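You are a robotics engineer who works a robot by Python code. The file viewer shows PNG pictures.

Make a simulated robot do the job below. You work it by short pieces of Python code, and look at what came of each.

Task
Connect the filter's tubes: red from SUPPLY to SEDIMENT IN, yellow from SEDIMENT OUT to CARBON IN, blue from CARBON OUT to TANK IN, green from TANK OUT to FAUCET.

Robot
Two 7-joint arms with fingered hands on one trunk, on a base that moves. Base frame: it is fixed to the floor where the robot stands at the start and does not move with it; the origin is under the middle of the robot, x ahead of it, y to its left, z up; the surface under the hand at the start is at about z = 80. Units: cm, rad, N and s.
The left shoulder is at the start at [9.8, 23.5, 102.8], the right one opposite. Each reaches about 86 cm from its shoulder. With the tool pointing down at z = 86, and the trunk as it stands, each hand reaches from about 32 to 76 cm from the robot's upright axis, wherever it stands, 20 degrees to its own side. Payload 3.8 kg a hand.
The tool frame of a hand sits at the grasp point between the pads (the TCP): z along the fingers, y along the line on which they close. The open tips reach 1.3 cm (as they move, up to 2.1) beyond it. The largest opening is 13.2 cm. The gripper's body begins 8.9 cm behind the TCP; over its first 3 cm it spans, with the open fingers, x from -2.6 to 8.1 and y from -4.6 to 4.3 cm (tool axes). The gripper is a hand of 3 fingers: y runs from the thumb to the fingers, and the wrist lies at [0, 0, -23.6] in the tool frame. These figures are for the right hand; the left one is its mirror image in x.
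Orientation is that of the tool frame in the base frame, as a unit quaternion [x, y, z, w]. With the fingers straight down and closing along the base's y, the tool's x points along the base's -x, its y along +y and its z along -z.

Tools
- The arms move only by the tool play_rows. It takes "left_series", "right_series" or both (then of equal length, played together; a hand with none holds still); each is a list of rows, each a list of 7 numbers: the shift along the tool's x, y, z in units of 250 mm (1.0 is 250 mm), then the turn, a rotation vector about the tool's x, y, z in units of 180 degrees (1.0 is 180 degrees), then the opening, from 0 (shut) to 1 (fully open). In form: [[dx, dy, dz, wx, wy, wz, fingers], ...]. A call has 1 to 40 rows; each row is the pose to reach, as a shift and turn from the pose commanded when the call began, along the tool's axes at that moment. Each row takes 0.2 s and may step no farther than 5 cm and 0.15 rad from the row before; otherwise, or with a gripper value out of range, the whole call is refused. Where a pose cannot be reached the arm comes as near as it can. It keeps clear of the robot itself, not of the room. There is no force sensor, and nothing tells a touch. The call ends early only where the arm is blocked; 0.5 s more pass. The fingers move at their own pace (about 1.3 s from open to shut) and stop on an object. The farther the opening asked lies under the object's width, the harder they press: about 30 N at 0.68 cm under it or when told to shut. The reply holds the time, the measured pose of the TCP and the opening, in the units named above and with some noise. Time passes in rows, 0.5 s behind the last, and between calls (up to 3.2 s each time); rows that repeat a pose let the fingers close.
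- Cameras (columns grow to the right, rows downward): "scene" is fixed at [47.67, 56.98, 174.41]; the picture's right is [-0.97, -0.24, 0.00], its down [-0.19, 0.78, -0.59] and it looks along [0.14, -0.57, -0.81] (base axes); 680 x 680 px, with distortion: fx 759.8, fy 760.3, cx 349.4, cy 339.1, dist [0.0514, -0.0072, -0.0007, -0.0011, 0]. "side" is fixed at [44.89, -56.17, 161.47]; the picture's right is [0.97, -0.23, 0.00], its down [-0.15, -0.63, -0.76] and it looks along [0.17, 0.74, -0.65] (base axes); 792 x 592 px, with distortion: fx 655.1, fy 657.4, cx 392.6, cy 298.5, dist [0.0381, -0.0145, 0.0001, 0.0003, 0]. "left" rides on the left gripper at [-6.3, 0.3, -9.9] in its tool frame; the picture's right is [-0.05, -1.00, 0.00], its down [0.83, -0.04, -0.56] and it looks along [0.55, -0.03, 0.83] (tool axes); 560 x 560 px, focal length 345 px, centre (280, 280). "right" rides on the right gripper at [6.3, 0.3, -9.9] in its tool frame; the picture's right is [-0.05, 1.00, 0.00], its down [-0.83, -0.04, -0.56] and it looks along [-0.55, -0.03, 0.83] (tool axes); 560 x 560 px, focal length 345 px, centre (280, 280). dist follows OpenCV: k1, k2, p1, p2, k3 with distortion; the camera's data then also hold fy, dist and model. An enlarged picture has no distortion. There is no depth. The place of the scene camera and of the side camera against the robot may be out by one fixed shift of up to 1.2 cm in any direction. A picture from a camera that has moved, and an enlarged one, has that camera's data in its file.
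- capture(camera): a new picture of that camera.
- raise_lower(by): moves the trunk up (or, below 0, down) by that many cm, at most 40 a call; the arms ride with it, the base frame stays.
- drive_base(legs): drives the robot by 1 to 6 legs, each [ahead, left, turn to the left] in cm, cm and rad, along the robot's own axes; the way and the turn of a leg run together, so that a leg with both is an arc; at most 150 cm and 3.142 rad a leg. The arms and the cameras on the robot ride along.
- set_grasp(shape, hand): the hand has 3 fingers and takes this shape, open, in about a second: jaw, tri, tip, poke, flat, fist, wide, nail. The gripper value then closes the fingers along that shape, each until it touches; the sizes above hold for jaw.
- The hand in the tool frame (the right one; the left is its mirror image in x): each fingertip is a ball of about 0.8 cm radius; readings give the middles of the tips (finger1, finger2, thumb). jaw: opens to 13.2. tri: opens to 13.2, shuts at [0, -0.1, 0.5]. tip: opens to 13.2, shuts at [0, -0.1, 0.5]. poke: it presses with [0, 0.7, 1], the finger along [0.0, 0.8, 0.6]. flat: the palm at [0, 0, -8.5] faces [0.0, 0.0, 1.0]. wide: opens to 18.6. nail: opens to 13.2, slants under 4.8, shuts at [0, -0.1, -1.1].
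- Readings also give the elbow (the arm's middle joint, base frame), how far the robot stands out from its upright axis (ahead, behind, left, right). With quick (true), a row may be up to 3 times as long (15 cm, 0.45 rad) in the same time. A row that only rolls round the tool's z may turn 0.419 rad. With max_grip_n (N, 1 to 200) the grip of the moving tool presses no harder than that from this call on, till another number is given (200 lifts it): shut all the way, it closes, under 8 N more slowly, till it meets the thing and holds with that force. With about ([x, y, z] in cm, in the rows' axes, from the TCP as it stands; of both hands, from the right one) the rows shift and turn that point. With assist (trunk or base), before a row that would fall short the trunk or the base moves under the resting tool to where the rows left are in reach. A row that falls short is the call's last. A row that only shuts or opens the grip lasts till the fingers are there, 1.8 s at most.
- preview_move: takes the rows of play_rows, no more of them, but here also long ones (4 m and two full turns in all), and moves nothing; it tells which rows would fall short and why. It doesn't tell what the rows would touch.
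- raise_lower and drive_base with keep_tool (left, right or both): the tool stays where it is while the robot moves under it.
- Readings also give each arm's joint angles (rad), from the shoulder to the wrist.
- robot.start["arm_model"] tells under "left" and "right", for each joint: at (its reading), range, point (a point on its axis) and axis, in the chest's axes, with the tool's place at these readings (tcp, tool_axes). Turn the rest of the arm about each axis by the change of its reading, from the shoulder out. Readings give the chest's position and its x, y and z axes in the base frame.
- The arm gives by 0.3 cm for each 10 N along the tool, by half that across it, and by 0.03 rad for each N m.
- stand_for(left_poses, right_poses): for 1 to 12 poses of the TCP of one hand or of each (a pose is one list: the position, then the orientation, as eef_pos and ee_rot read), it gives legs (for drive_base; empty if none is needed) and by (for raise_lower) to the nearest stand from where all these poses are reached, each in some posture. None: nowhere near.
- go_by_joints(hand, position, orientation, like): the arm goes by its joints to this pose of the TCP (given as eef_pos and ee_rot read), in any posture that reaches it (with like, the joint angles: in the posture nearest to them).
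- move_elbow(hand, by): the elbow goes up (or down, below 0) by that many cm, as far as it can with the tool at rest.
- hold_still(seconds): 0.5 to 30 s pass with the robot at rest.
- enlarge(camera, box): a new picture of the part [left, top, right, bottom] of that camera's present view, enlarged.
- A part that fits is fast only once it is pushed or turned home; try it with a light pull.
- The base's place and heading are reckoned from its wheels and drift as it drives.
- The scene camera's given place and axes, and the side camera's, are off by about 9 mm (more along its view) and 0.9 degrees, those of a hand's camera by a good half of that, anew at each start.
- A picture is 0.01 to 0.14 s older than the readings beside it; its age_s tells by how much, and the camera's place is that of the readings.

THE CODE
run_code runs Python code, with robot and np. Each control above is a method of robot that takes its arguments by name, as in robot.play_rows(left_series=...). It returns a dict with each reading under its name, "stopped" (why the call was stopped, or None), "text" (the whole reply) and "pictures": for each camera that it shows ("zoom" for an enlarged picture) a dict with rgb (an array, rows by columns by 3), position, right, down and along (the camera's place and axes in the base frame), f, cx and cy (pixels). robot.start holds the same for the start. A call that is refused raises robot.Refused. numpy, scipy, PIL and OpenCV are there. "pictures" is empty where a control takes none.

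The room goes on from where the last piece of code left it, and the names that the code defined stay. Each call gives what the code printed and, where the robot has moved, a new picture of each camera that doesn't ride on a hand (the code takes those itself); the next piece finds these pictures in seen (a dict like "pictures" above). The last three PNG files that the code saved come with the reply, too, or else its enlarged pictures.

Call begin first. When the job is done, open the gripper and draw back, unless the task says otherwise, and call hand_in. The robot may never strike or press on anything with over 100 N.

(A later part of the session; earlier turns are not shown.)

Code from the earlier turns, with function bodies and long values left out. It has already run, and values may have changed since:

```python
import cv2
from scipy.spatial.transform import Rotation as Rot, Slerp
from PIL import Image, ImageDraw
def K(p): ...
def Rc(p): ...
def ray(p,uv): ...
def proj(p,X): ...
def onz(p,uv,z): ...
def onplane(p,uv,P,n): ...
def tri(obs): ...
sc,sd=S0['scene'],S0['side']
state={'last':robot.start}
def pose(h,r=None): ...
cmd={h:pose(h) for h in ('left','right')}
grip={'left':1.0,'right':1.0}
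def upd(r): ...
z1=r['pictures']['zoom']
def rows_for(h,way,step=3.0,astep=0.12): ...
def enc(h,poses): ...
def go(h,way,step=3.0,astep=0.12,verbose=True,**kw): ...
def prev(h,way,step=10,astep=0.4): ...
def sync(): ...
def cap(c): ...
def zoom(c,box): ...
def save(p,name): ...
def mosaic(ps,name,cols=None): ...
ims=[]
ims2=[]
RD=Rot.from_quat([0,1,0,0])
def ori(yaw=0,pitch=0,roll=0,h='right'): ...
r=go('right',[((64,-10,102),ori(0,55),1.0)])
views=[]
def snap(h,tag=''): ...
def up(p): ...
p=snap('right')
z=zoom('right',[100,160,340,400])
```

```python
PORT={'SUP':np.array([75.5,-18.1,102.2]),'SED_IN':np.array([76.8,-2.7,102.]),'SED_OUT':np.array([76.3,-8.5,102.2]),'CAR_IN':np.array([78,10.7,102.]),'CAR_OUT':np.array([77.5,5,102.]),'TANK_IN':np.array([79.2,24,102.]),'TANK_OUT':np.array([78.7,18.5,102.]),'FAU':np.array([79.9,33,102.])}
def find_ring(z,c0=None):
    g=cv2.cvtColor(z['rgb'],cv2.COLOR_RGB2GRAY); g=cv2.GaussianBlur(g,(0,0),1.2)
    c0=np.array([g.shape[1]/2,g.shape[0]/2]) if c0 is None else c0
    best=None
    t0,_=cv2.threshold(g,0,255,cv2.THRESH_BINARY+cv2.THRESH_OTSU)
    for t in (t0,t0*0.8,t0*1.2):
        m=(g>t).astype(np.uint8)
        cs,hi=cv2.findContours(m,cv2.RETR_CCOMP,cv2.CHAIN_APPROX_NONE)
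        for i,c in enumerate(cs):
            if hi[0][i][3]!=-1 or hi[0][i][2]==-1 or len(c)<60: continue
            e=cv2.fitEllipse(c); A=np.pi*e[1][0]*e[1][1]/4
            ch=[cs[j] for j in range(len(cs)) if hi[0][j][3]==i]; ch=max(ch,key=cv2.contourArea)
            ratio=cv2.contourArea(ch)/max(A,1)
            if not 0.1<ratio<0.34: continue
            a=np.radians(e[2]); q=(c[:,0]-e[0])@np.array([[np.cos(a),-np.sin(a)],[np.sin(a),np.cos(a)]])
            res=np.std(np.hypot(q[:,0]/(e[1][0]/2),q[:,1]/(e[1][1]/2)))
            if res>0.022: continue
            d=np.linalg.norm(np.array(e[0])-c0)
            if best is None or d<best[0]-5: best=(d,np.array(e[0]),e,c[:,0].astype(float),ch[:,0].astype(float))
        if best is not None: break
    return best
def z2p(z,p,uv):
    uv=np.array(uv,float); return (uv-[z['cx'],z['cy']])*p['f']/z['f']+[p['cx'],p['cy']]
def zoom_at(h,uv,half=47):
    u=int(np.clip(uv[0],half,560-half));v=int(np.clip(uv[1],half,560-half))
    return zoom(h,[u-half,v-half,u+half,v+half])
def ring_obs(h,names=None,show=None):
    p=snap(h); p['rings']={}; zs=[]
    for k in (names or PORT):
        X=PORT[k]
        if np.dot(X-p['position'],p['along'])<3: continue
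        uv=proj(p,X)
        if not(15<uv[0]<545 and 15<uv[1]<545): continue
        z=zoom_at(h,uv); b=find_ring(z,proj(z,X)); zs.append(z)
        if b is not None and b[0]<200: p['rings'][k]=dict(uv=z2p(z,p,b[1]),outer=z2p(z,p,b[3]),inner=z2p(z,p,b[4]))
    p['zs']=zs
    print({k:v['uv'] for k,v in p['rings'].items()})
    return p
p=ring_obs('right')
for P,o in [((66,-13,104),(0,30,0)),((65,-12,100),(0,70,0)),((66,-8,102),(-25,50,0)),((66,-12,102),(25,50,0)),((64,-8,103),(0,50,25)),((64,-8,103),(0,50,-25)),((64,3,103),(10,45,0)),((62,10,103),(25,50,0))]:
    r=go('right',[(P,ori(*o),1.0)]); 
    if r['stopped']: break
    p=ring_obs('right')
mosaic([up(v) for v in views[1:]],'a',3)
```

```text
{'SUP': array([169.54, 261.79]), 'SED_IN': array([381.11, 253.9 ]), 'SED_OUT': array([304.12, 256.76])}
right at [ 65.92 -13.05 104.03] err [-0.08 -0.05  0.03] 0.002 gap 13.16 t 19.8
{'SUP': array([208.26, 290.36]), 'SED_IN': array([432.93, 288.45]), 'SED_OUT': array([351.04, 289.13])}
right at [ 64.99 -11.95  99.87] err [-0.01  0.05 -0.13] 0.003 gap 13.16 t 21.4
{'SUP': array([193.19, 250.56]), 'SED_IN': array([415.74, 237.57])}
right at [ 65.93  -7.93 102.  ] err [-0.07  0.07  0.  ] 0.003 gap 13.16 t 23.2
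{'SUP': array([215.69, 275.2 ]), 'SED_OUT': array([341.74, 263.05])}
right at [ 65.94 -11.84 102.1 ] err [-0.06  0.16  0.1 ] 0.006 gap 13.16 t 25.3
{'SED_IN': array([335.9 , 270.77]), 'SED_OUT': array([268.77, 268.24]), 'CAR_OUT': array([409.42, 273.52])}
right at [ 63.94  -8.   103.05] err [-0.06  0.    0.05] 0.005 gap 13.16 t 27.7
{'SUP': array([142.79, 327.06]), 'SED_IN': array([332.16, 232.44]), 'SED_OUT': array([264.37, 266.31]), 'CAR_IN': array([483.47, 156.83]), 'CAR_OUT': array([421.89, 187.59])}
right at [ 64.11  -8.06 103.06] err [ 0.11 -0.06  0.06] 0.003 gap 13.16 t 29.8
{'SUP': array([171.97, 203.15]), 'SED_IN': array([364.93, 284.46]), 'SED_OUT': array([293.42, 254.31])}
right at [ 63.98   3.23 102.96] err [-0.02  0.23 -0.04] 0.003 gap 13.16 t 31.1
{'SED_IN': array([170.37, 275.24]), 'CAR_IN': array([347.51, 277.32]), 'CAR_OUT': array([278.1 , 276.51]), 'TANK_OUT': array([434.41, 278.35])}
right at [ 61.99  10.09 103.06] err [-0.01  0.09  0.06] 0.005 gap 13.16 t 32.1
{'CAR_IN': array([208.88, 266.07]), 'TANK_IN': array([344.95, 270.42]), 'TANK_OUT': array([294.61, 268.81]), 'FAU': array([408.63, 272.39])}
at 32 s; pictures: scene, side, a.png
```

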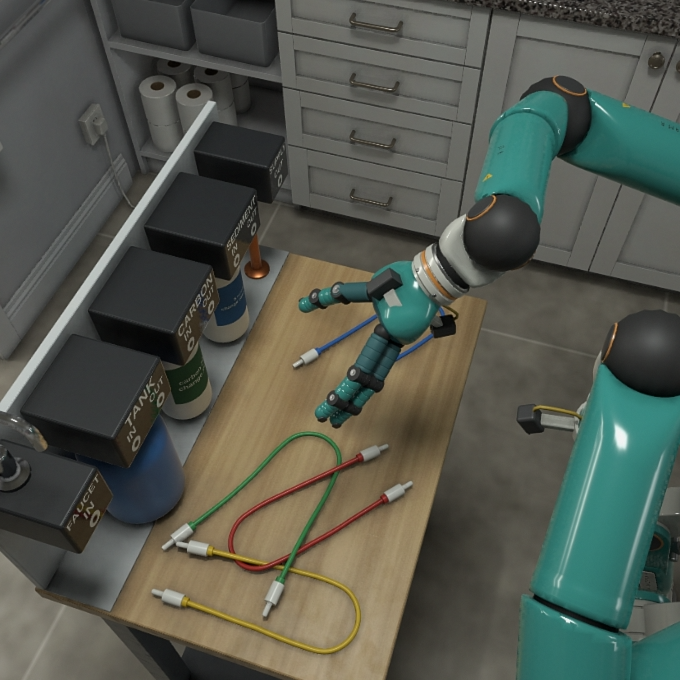

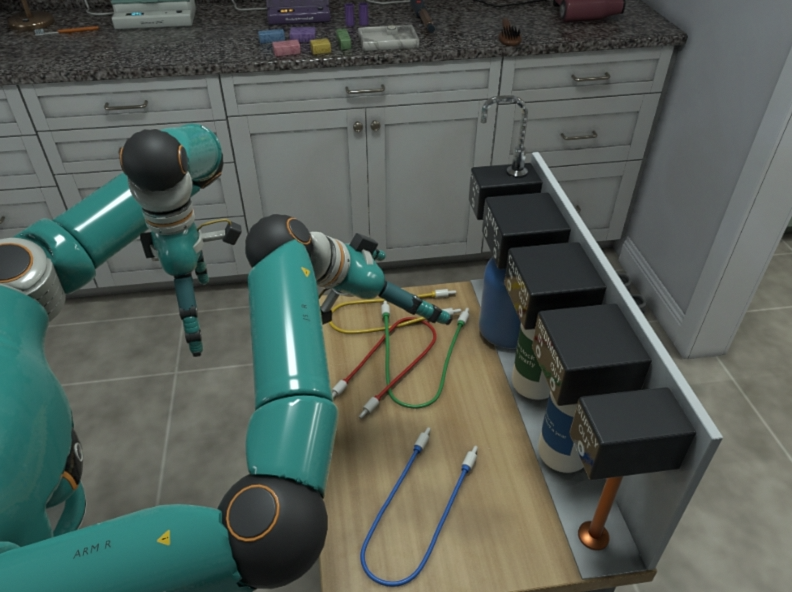

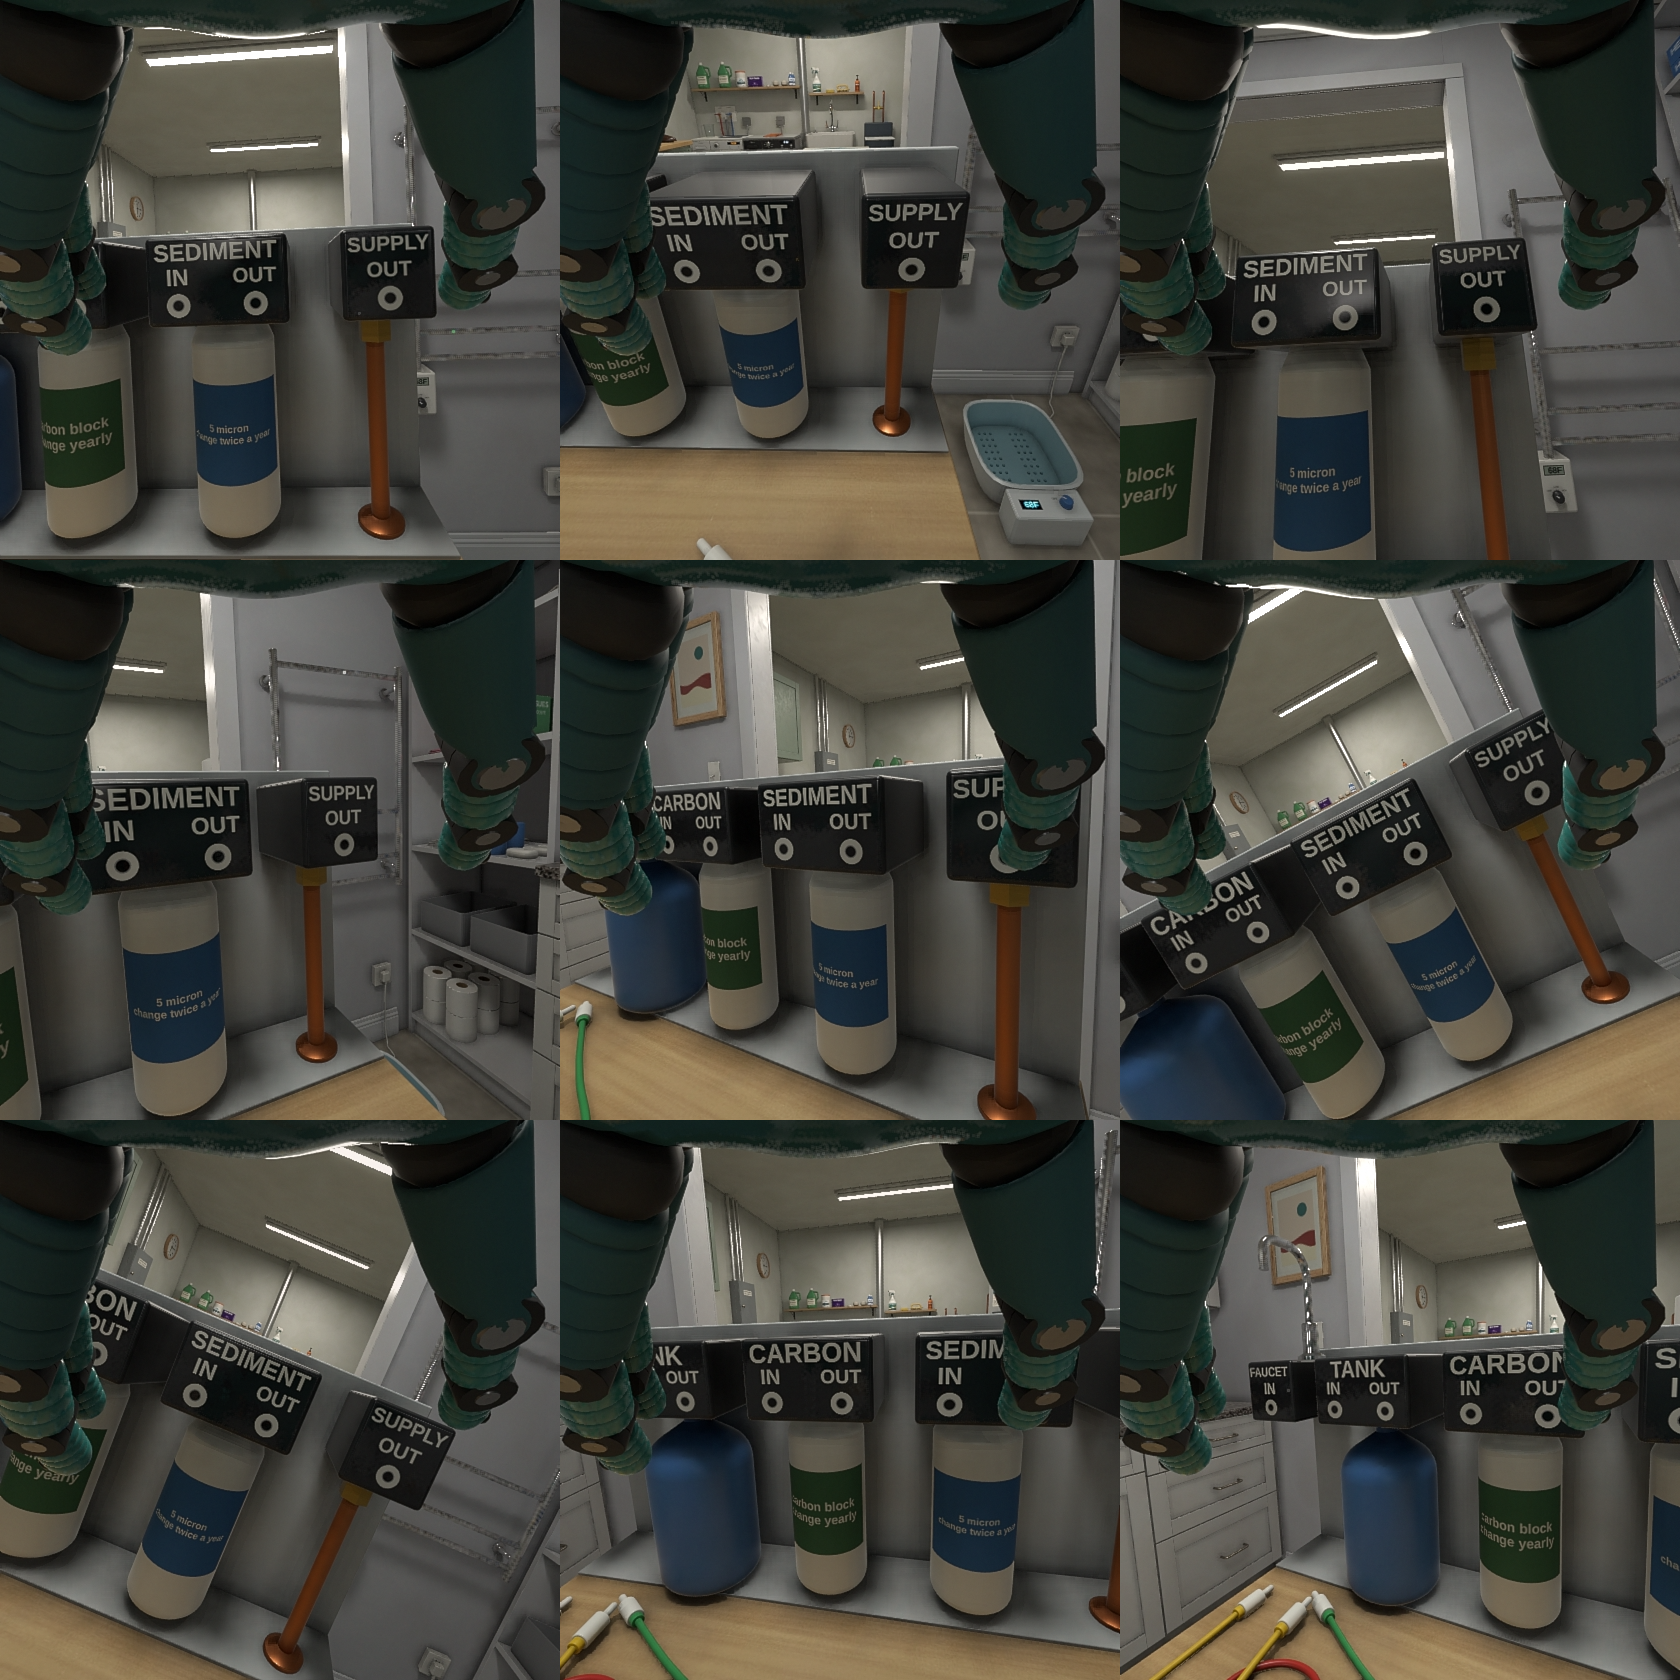

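```python
from scipy.optimize import least_squares
def mount(v):
    P,R=v['tcp']; return R.inv().apply(v['position']-P), R.inv().as_matrix()@Rc(v).T
for v in views[:4]: print(np.round(mount(v)[0],3), np.round(Rot.from_matrix(mount(v)[1]).as_rotvec(),4))
M0={'right':(np.mean([mount(v)[0] for v in views],0),Rot.from_matrix([mount(v)[1] for v in views]).mean())}
CAL={'right':np.zeros(6),'left':np.zeros(6)}
def fix(v,c=None,h=None,tcp=None):
    h=h or v['h']; c=CAL[h] if c is None else c; P,R=tcp or v['tcp']
    q=dict(v); Rm=(R*M0[h][1]*Rot.from_rotvec(c[3:6])).as_matrix()
    q['position']=P+R.apply(M0[h][0]+c[:3]); q['right'],q['down'],q['along']=Rm.T; return q
def BA(h,vs,names,fitcam=True):
    def res(x):
        c=x[:6] if fitcam else CAL[h]; out=[]
        for v in vs:
            q=fix(v,c)
            for k,o in v['rings'].items():
                if k in names:
                    i=names.index(k); out+=list(proj(q,x[6+3*i:9+3*i])-o['uv'])
        return np.r_[out,x[:3]/0.5*0.4,x[3:6]/0.008*0.4]
    s=least_squares(res,np.r_[CAL[h],np.concatenate([PORT[k] for k in names])],x_scale='jac')
    cov=np.linalg.inv(s.jac.T@s.jac)*np.mean(s.fun**2)
    print('rms',np.sqrt(np.mean(s.fun[:-6]**2)),'cam',s.x[:3],np.degrees(s.x[3:6]),'sd',np.sqrt(np.diag(cov))[:3],np.degrees(np.sqrt(np.diag(cov))[3:6]))
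    for i,k in enumerate(names): print(k,s.x[6+3*i:9+3*i],np.sqrt(np.diag(cov))[6+3*i:9+3*i])
    return s
names=['SUP','SED_OUT','SED_IN','CAR_OUT','CAR_IN','TANK_OUT']
s=BA('right',views[1:],names)
print(s.fun)
for yaw in (-5,):
  print(robot.stand_for(right_poses=[[73,-18,102]+list(ori(yaw,0).as_quat()),[75,11,102]+list(ori(yaw,0).as_quat()),[56,10,82]+list(ori(200,0).as_quat())])['text'])
```

```text
[ 6.39  0.26 -9.96] [-0.45 -0.47  1.57]
[ 6.39  0.26 -9.96] [-0.45 -0.47  1.57]
[ 6.29  0.36 -9.92] [-0.46 -0.47  1.57]
[  6.26   0.38 -10.11] [-0.45 -0.48  1.57]
rms 0.6313395228511093 cam [ 0.51 -0.45 -1.21] [ 0.23  0.31 -0.05] sd [0.15 0.17 0.1 ] [0.35 0.39 0.1 ]
SUP [ 75.21 -18.53 100.49] [0.08 0.05 0.05]
SED_OUT [ 75.8   -8.91 100.53] [0.08 0.04 0.05]
SED_IN [ 76.23  -3.26 100.52] [0.07 0.05 0.04]
CAR_OUT [ 76.66   4.5  100.54] [0.14 0.06 0.06]
CAR_IN [ 76.98  10.05 100.62] [0.22 0.08 0.06]
TANK_OUT [ 76.92  17.43 100.75] [0.53 0.29 0.11]
[ 0.18 -0.76 -0.14 -1.08 -0.   -0.68  1.04  0.22  0.91 -0.95  1.11 -0.47 -1.12  0.25 -1.72  1.26 -0.    0.75 -0.83  0.68 -1.01  0.08 -1.34  0.06 -0.2   0.3
  0.02  0.21  0.38 -0.22  0.44  0.09  0.34  0.34  0.15 -0.33  0.19 -0.41  1.14  0.39  0.65  0.28  0.11  0.43 -0.38  0.47 -0.15 -0.04  0.02  0.05  0.25 -0.91
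 -0.02 -0.05  0.41 -0.36 -0.97  0.2   0.27 -0.04]
legs: [[22.5, 22.5, 0.0]]
by: 0.0
at 32 s; pictures: scene, side
```

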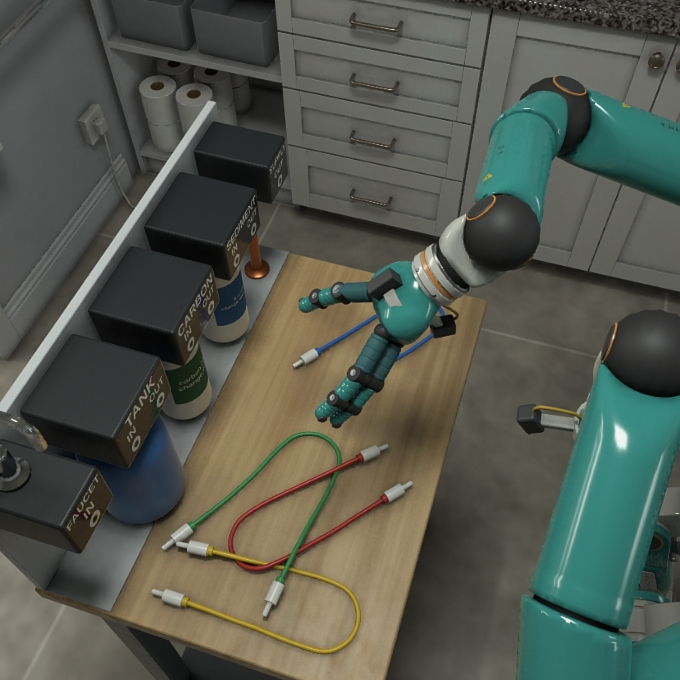

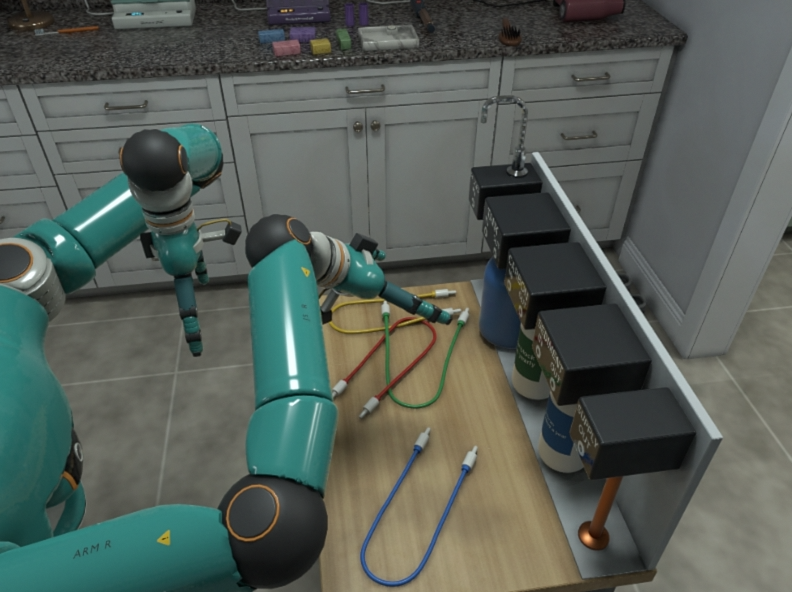

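```python
def camtcp(v):
    h=v['h']; R=Rot.from_matrix(Rc(v).T)*M0[h][1].inv(); return (v['position']-R.apply(M0[h][0]),R)
for src in ['cmd','cam','avg']:
    vs=[]
    for v in views[1:]:
        q=dict(v)
        if src=='cmd': q['tcp']=v['cmd']
        elif src=='cam': q['tcp']=camtcp(v)
        else:
            a,b=v['tcp'],camtcp(v); q['tcp']=((a[0]+b[0])/2,Rot.concatenate([a[1],b[1]]).mean())
        vs.append(q)
    print(src); s=BA('right',vs,names)
AM=robot.start['arm_model']
def chest(r=None):
    r=r or state['last']; return np.array(r['chest position']),np.array(r['chest axes']).T
def fk(h,q,ch=None,full=False):
    m=AM[h]; cp,cR=ch or chest(); R=np.eye(3); t=np.zeros(3); pts=[];axs=[]
    for i in range(7):
        a=np.array(m['axis'][i]);a=a/np.linalg.norm(a);p=np.array(m['point'][i])
        pts.append(cp+cR@(R@p+t));axs.append(cR@R@a)
        Ri=cv2.Rodrigues(a*(q[i]-m['at'][i]))[0]; t=t+R@(p-Ri@p); R=R@Ri
    P=cp+cR@(R@np.array(m['tcp'])+t); Rm=cR@R@np.array(m['tool_axes']).T
    return (P,Rm,np.array(pts),np.array(axs)) if full else (P,Rm)
r=state['last']; P,Rm=fk('right',r['right_joint angles']); print(P,pose('right')[0],(Rot.from_matrix(Rm).inv()*pose('right')[1]).magnitude())
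def ik(h,P,R,q0,ch=None,margin=0.03):
    rg=np.array(AM[h]['range']); Rt=R.as_matrix(); q0=np.clip(q0,rg[:,0]+margin+1e-3,rg[:,1]-margin-1e-3)
    def f(q):
        p,Rm=fk(h,q,ch); return np.r_[p-P,20*cv2.Rodrigues(Rm@Rt.T)[0][:,0],0.05*(q-q0)]
    def J(q):
        p,Rm,pts,axs=fk(h,q,ch,True); return np.vstack([np.cross(axs,p-pts).T,20*axs.T,0.05*np.eye(7)])
    s=least_squares(f,q0,jac=J,bounds=(rg[:,0]+margin,rg[:,1]-margin),max_nfev=60)
    return s.x,np.linalg.norm(s.fun[:6])
print(r['text'])
```

```text
cmd
rms 0.6333808193503712 cam [ 0.9   0.15 -0.65] [-1.26 -0.88  0.01] sd [0.15 0.17 0.1 ] [0.36 0.4  0.1 ]
SUP [ 74.99 -18.32 100.5 ] [0.08 0.06 0.05]
SED_OUT [ 75.95  -8.88 100.45] [0.08 0.04 0.05]
SED_IN [ 76.21  -3.37 100.53] [0.07 0.05 0.04]
CAR_OUT [ 77.12   4.42 100.53] [0.14 0.06 0.06]
CAR_IN [ 77.85  10.16 100.5 ] [0.23 0.08 0.06]
TANK_OUT [ 79.46  18.53 100.43] [0.61 0.32 0.12]
cam
rms 0.4659471813249825 cam [ 0.64 -0.02 -0.84] [-0.72 -0.56 -0.04] sd [0.11 0.12 0.07] [0.26 0.29 0.08]
SUP [ 74.84 -18.26 100.63] [0.06 0.04 0.04]
SED_OUT [ 75.52  -8.87 100.66] [0.06 0.03 0.03]
SED_IN [ 76.16  -3.28 100.64] [0.05 0.03 0.03]
CAR_OUT [ 76.8    4.4  100.68] [0.1  0.05 0.04]
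CAR_IN [ 77.51  10.05 100.65] [0.16 0.06 0.04]
TANK_OUT [ 79.1   18.32 100.52] [0.42 0.23 0.09]
avg
rms 0.38141902643132847 cam [ 0.57 -0.24 -1.03] [-0.23 -0.13 -0.04] sd [0.09 0.1  0.06] [0.22 0.24 0.06]
SUP [ 75.02 -18.39 100.56] [0.05 0.03 0.03]
SED_OUT [ 75.66  -8.89 100.6 ] [0.05 0.03 0.03]
SED_IN [ 76.2   -3.27 100.58] [0.04 0.03 0.03]
CAR_OUT [ 76.74   4.45 100.61] [0.08 0.04 0.03]
CAR_IN [ 77.25  10.05 100.63] [0.14 0.05 0.04]
TANK_OUT [ 78.02  17.89 100.62] [0.34 0.18 0.07]
[ 62.08   9.89 103.06] [ 61.99  10.09 103.06] 0.0023355585202364556
clock: 32.1
left_eef_pos: [32.98, 17.2, 98.74]
left_ee_rot: [0.0, 1.0, 0.0, 0.0]
left_finger_gap: 13.2
left_shape: jaw
left_fingertips: [[-1.19, 7.37, 0.45], [1.18, 7.35, 0.44], [0.04, -7.47, 0.4]]
left_joint angles: [1.981, 1.201, -0.56, 2.295, -0.958, 2.012, 0.161]
left_elbow: [34.74, 43.42, 108.07]
right_eef_pos: [61.99, 10.09, 103.06]
right_ee_rot: [-0.195, 0.885, 0.09, 0.414]
right_finger_gap: 13.16
right_shape: jaw
right_fingertips: [[1.23, 7.43, 0.53], [-1.17, 7.43, 0.49], [-0.07, -7.52, 0.39]]
right_joint angles: [2.26, 0.679, -1.121, 1.651, 1.038, -1.372, -0.494]
right_elbow: [41.34, -26.14, 110.8]
right joints allow a turn about the tool's z of: [4.712, -2.618]
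trunk travel left (down, up): [-32.5, 15.7]
robot x, y, heading: [-0.26, -0.26, 0.001]
stands out: [66.9, 28.4, 51.0, 32.2]
chest position: [5.21, -0.07, 102.42]
chest axes: [[0.8569, -0.0001, -0.5155], [0.0, 1.0, -0.0001], [0.5155, 0.0001, 0.8569]]
at 32 s; pictures: none, as the robot has not moved
```

```python
CAL['right']=s.x[:6].copy()
for i,k in enumerate(names): PORT[k]=s.x[6+3*i:9+3*i].copy()
YAW=-4.7
NRM=np.array([np.cos(np.radians(YAW)),np.sin(np.radians(YAW)),0]); LAT=np.array([-NRM[1],NRM[0],0]); UP=np.array([0,0,1.])
PORT['TANK_OUT']=PORT['CAR_OUT']+13.35*LAT; PORT['TANK_IN']=PORT['CAR_IN']+13.35*LAT; PORT['FAU']=PORT['TANK_IN']+9.55*LAT
def snap(h,tag=''):
    p=dict(cap(h)); p['h']=h; p['tcp0']=pose(h); p['cmd']=cmd[h]; p['tag']=tag
    a,b=pose(h),camtcp(p); p['tcp']=((a[0]+b[0])/2,Rot.concatenate([a[1],b[1]]).mean()); views.append(p); return p
for v in views:
    a,b=v['tcp'],camtcp(v); v['tcp0']=a; v['tcp']=((a[0]+b[0])/2,Rot.concatenate([a[1],b[1]]).mean())
print([cap('right')['position'] for i in range(3)])
r=go('right',[((45,-15,100),ori(0,10),0.3)])
CH={0:chest()}
for k in range(2):
    r=upd(robot.raise_lower(by=7.5)); sync(); CH[7.5*(k+1)]=chest(); print(r['chest position'],r['chest axes'],r['stands out'],r['trunk travel left (down, up)'],r['right_eef_pos'],r['left_eef_pos'],r['stopped'])
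mosaic([cap('left'),cap('right')],'a')
```

```text
[array([ 51.23,   5.35, 104.55]), array([ 51.23,   5.35, 104.55]), array([ 51.23,   5.35, 104.55])]
right at [ 44.9  -14.93 100.1 ] err [-0.1   0.07  0.1 ] 0.005 gap 3.93 t 34.7
[3.36, 0.02, 110.31] [[0.9163, 0.0, -0.4005], [0.0, 1.0, 0.0], [0.4005, 0.0, 0.9163]] [47.2, 28.0, 51.2, 48.0] [-40.0, 8.2] [44.89, -15.02, 107.42] [32.98, 17.27, 106.18] None
[-1.09, -0.04, 117.81] [[0.988, 0.0, -0.1545], [0.0, 1.0, 0.0], [0.1545, 0.0, 0.988]] [47.3, 28.0, 50.8, 46.7] [-47.5, 0.7] [45.15, -15.03, 114.74] [33.08, 17.31, 113.42] None
at 38 s; pictures: scene, side, a.png
```

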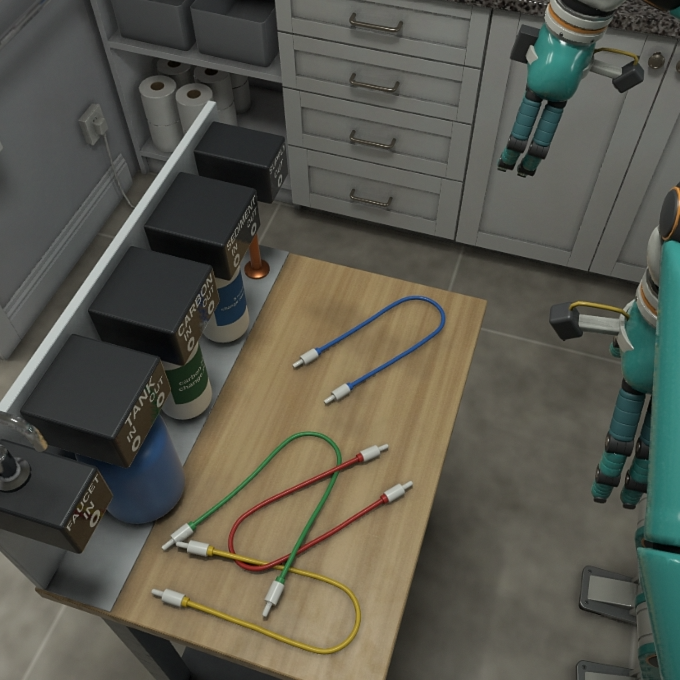

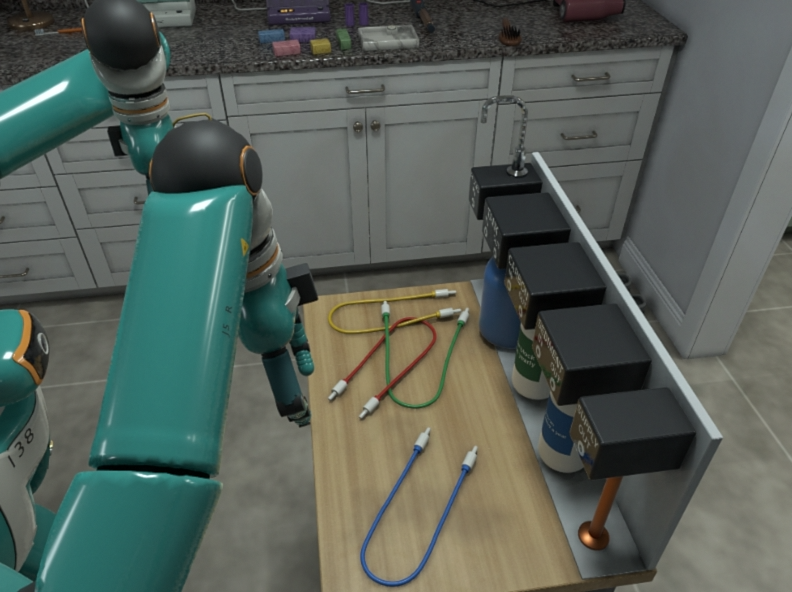

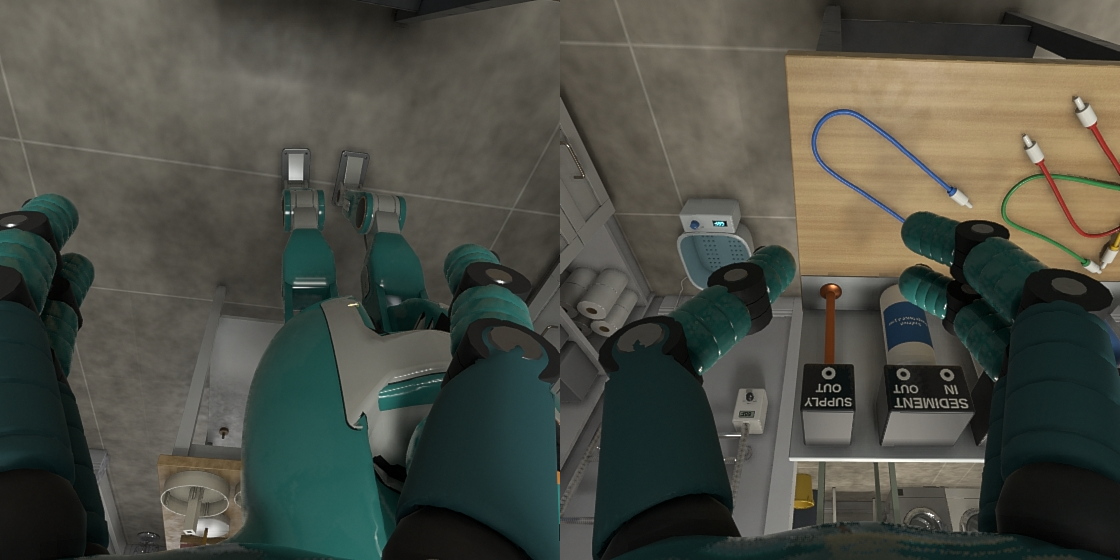

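```python
def best_ik(h,P,R,ch,n=8,seed=0):
    rg=np.array(AM[h]['range']); rs=np.random.RandomState(seed); out=[]
    for i in range(n):
        q0=np.array(AM[h]['at']) if i==0 else np.array(AM[h]['at'])+rs.randn(7)*np.array([.5,.5,.8,.5,1,0.5,2])
        q,e=ik(h,np.array(P,float),R,q0,ch,margin=0.12)
        out.append((e,q))
        if e<0.1: break
    return min(out,key=lambda t:t[0])
tg={'SUP':(PORT['SUP']-2*NRM,ori(YAW)),'SUPback':(PORT['SUP']-14*NRM+3*UP,ori(YAW)),'SEDIN':(PORT['SED_IN']-2*NRM,ori(YAW)),'CARIN':(PORT['CAR_IN']-2*NRM,ori(YAW)),'TANKIN':(PORT['TANK_IN']-2*NRM,ori(YAW)),'FAU':(PORT['FAU']-2*NRM,ori(YAW)),
'redA':((58,11,81),ori(215)),'redB':((53,16,81),ori(225)),'yelA':((74,27,81),ori(5)),'blueA':((68,-3,81),ori(40))}
print(list(tg))
for t in (7.5,15):
  for bx,by in [(15,0),(20,0),(20,10),(20,20),(25,10),(25,20)]:
    ch=(CH[t][0]+[bx,by,0],CH[t][1])
    print(t,bx,by,np.array([best_ik('right',P,R,ch,4)[0] for P,R in tg.values()]))
```

```text
['SUP', 'SUPback', 'SEDIN', 'CARIN', 'TANKIN', 'FAU', 'redA', 'redB', 'yelA', 'blueA']
7.5 15 0 [ 0.    0.    0.    0.72  6.36 10.95  0.    0.    6.39  0.  ]
7.5 20 0 [0.   0.   0.   0.   4.02 8.76 0.   0.   4.13 0.  ]
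7.5 20 10 [0.   0.   0.   0.   0.   4.17 0.   0.   0.   0.  ]
7.5 20 20 [0.   0.   0.   0.   0.   0.09 0.   0.   0.   0.  ]
7.5 25 10 [0.   0.   0.   0.   0.   1.91 0.   0.   0.   0.  ]
7.5 25 20 [0. 0. 0. 0. 0. 0. 0. 0. 0. 0.]
15 15 0 [ 0.    0.    0.    2.69  8.22 12.83  0.    0.    9.85  0.  ]
15 20 0 [ 0.    0.    0.    0.    5.72 10.46  0.    0.    7.5   0.  ]
15 20 10 [0.   0.   0.   0.   1.72 5.9  0.   0.   2.91 0.  ]
15 20 20 [0.   0.   0.   0.   0.   1.96 0.   0.   0.   0.  ]
15 25 10 [0.   0.   0.   0.   0.   3.49 0.   0.   0.48 0.  ]
15 25 20 [0. 0. 0. 0. 0. 0. 0. 0. 0. 0.]
at 38 s; pictures: none, as the robot has not moved
```

```python
r=upd(robot.raise_lower(by=-7.5)); sync()
prev('left',[((25,36,95),RD,0.3),((14,38,70),RD,0.3)])
r=go('left',[((25,36,95),RD,0.3),((14,38,70),RD,0.3)])
print(r['left_elbow'],r['left_joint angles'],r['stands out'])
r=go('right',[((38,-18,105),ori(0,10),0.3)])
```

```text
left hand would fall short: row 3, 4, 5, 6 (row 3: joint 2, 4 at its end (1 is at the shoulder); short by 6.7 cm and 0.0 rad; another posture of the arm reaches the last pose; with assist the robot looks for a place from which the rows are in reach)
left fingertips at the last pose, as now bent (base frame): [[15.2, 45.3, 69.3], [12.8, 45.3, 69.3], [14.0, 30.4, 69.4]]
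!! None err [13.34 -7.09 28.02] 0.01
clock: 41.4
left_eef_pos: [27.34, 30.91, 98.02]
left_ee_rot: [0.001, 1.0, -0.005, 0.0]
left_finger_gap: 3.93
left_shape: jaw
left_fingertips: [[-1.2, 2.83, 0.51], [1.2, 2.83, 0.49], [0.01, -2.87, 0.45]]
left_joint angles: [0.846, 2.555, -0.325, 2.508, -0.768, 1.047, -0.995]
left_elbow: [3.98, 44.04, 134.67]
left hand out of reach, approached as far as the arm can: row 6 (row 6: joint 2, 4 at its end (1 is at the shoulder); short by 0.8 cm and 0.0 rad)
right_eef_pos: [44.95, -14.93, 107.47]
right_ee_rot: [0.0, 0.996, 0.0, 0.087]
right_finger_gap: 3.93
right_shape: jaw
right_fingertips: [[1.14, 
[3.98, 44.04, 134.67] [0.846, 2.555, -0.325, 2.508, -0.768, 1.047, -0.995] [47.2, 28.0, 51.7, 47.7]
right at [ 37.97 -17.97 104.61] err [-0.03  0.03 -0.39] 0.002 gap 3.93 t 42.4
at 42 s; pictures: scene, side
```

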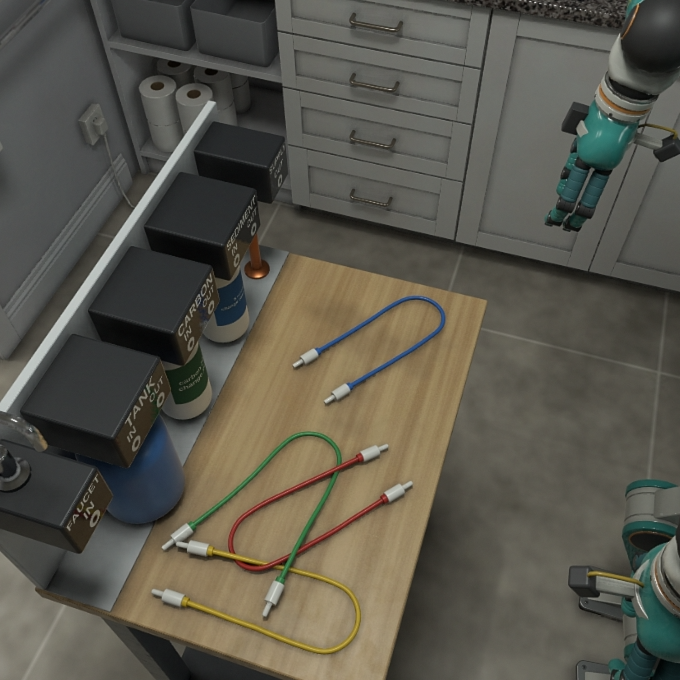

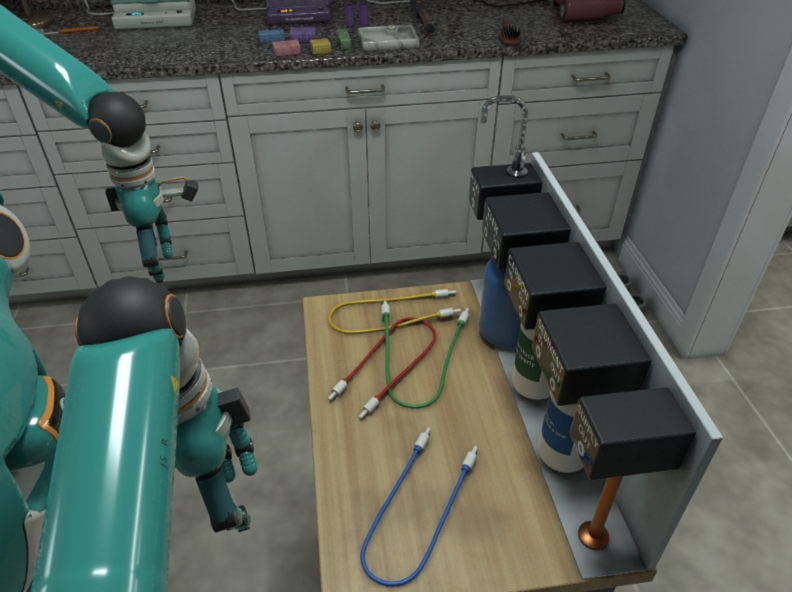

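```python
def ok(h,way,step=8,astep=0.3,verbose=True):
    rows=enc(h,rows_for(h,way,step,astep))
    t=robot.preview_move(**{h+'_series':rows[:40]})['text']
    good='every row is in reach' in t
    if not good and verbose: print('PREVIEW:',t)
    return good
def sgo(h,way,**kw):
    if not ok(h,way): raise RuntimeError('out of reach')
    r=go(h,way,**kw)
    if r['stopped']: raise RuntimeError('stopped '+str(r['stopped']))
    return r
way=[((32,48,90),RD,0.3),((25,52,70),RD,0.3),((10,45,50),RD,0.3)]
r=sgo('left',way)
print(r['left_elbow'],r['left_joint angles'],r['stands out'])
```

```text
left at [10.03 45.11 50.1 ] err [0.03 0.11 0.1 ] 0.004 gap 3.98 t 47.6
[5.37, 55.37, 101.65] [0.11, 1.424, -1.103, 1.892, -2.831, 0.499, -0.314] [40.3, 28.0, 62.2, 53.2]
at 48 s; pictures: scene, side
```

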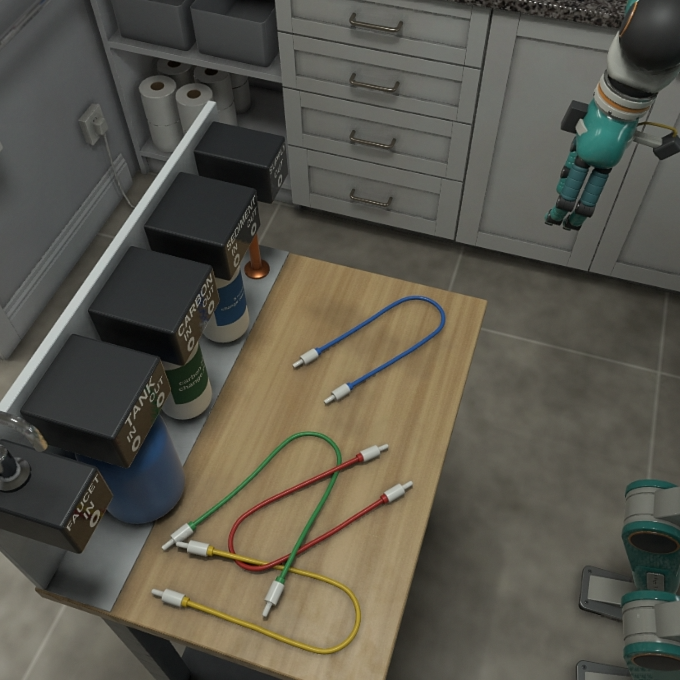

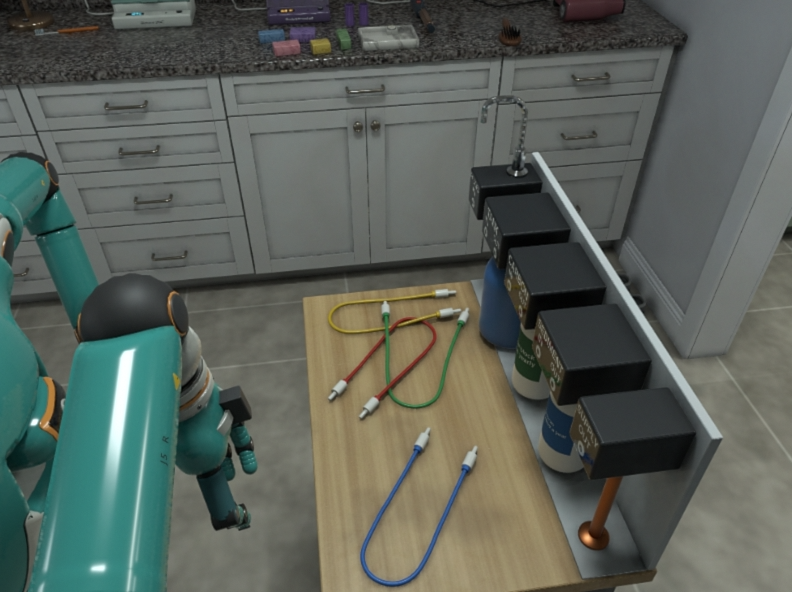

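```python
print('foot tip',onz(sc,(580,590),1),'knee',onz(sc,(622,515),45),onz(sc,(622,515),55))
print('chest front',onplane(sd,(60,440),(0,0,0),(0,1,0)))
r=upd(robot.drive_base(legs=[[18,10,0]])); sync(); print(r['text'])
```

```text
foot tip [ 10.26 -10.23   1.  ] knee [13.24 -8.53 45.  ] [15.9  -3.47 55.  ]
chest front [17.74  0.   98.07]
clock: 49.5
left_eef_pos: [27.97, 54.97, 50.05]
left_ee_rot: [0.002, 1.0, 0.003, 0.0]
left_finger_gap: 3.98
left_shape: jaw
left_fingertips: [[-1.2, 2.83, 0.51], [1.2, 2.83, 0.49], [0.01, -2.87, 0.45]]
left_joint angles: [0.112, 1.424, -1.105, 1.892, -2.829, 0.499, -0.314]
left_elbow: [23.24, 65.58, 101.33]
right_eef_pos: [55.79, -8.1, 104.65]
right_ee_rot: [0.002, 0.996, 0.0, 0.085]
right_finger_gap: 3.93
right_shape: jaw
right_fingertips: [[1.14, 2.77, 0.52], [-1.25, 2.79, 0.5], [-0.06, -2.92, 0.37]]
right_joint angles: [2.035, 1.361, -0.939, 2.269, 1.936, -1.761, -0.129]
right_elbow: [46.26, -36.63, 120.32]
trunk travel left (down, up): [-39.9, 8.3]
robot x, y, heading: [18.0, 9.92, -0.006]
stands out: [40.3, 28.0, 62.3, 53.1]
chest position: [21.1, 9.87, 109.87]
chest axes: [[0.9133, -0.0034, -0.4072], [0.0036, 1.0, -0.0002], [0.4072, -0.0012, 0.9133]]
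at 50 s; pictures: scene, side
```

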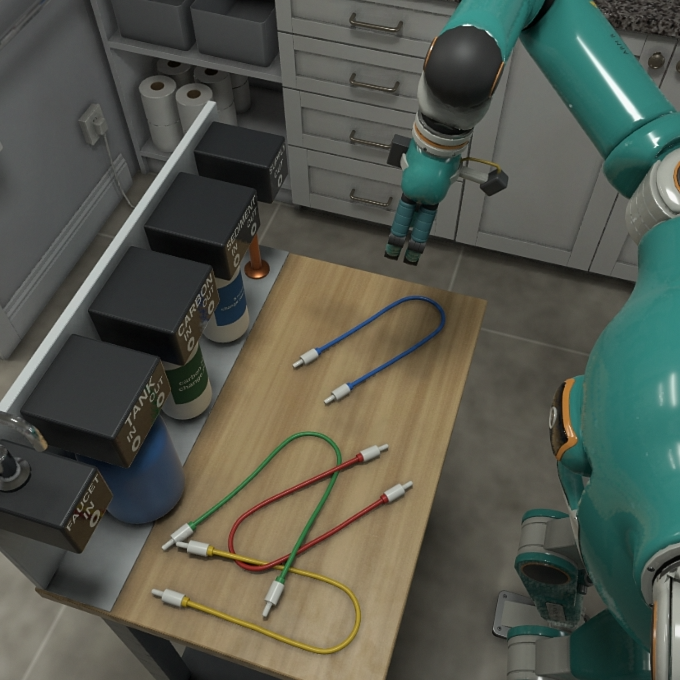

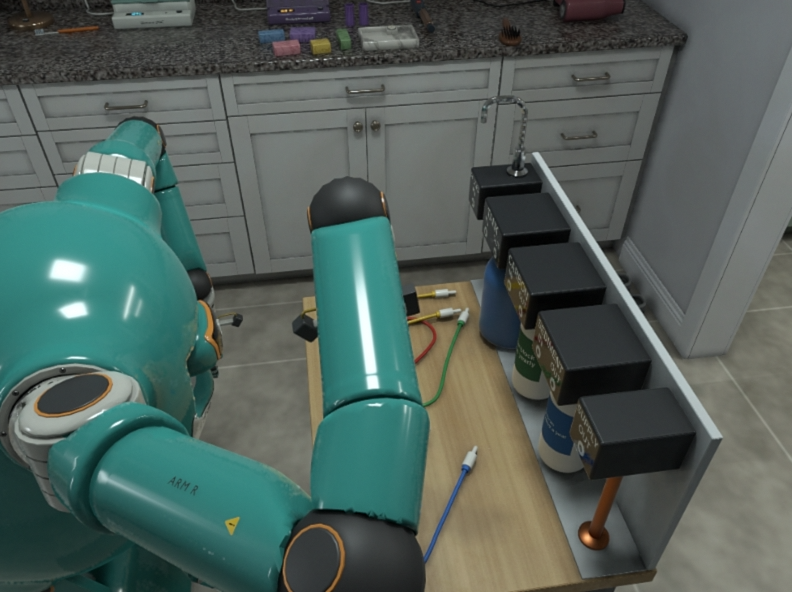

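```python
old=views[1:]; n0=len(views)
for P,o in [((67,-14,102),(-5,0,0)),((68,-8,101),(-5,20,0)),((67,-2,102),(-20,30,0)),((69,3,101),(-5,0,0)),((68,6,102),(15,35,0)),((69,13,102),(10,10,0)),((66,20,103),(15,40,0))]:
    r=sgo('right',[(P,ori(*o),0.8)],verbose=False); p=ring_obs('right')
new=views[n0:]
bv=[]
for P,o in [((66,2,90),(0,0,0)),((66,-4,88),(50,0,0)),((62,3,89),(-45,15,0)),((68,-1,88),(90,-10,0))]:
    r=sgo('right',[(P,ori(*o),0.8)],verbose=False); p=snap('right'); q=fix(p)
    z=zoom_at('right',proj(q,(68.3,-3.2,81)),70); z=dict(z); z['h']='right'; z['tcp']=p['tcp']; bv.append(z)
mosaic(bv,'a',2); mosaic([up(v) for v in new[:4]],'b',2)
```

```text
{'SUP': array([229.66, 381.86]), 'SED_OUT': array([404.44, 375.64])}
{'SED_IN': array([391.88, 342.52]), 'SED_OUT': array([291.47, 345.64])}
{'SED_IN': array([323.25, 311.43]), 'SED_OUT': array([240.9 , 322.12])}
{'SED_IN': array([186.87, 393.25]), 'CAR_IN': array([450.44, 384.81]), 'CAR_OUT': array([338.27, 388.38])}
{'CAR_IN': array([315.69, 304.95]), 'CAR_OUT': array([231.12, 299.67]), 'TANK_OUT': array([415.41, 311.19])}
{'CAR_IN': array([215.96, 353.8 ]), 'TANK_IN': array([434.23, 379.59]), 'TANK_OUT': array([347.82, 369.36])}
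{'TANK_IN': array([292.28, 288.38]), 'TANK_OUT': array([217.17, 285.01]), 'FAU': array([390.6, 292.8])}
at 71 s; pictures: scene, side, a.png, b.png
```

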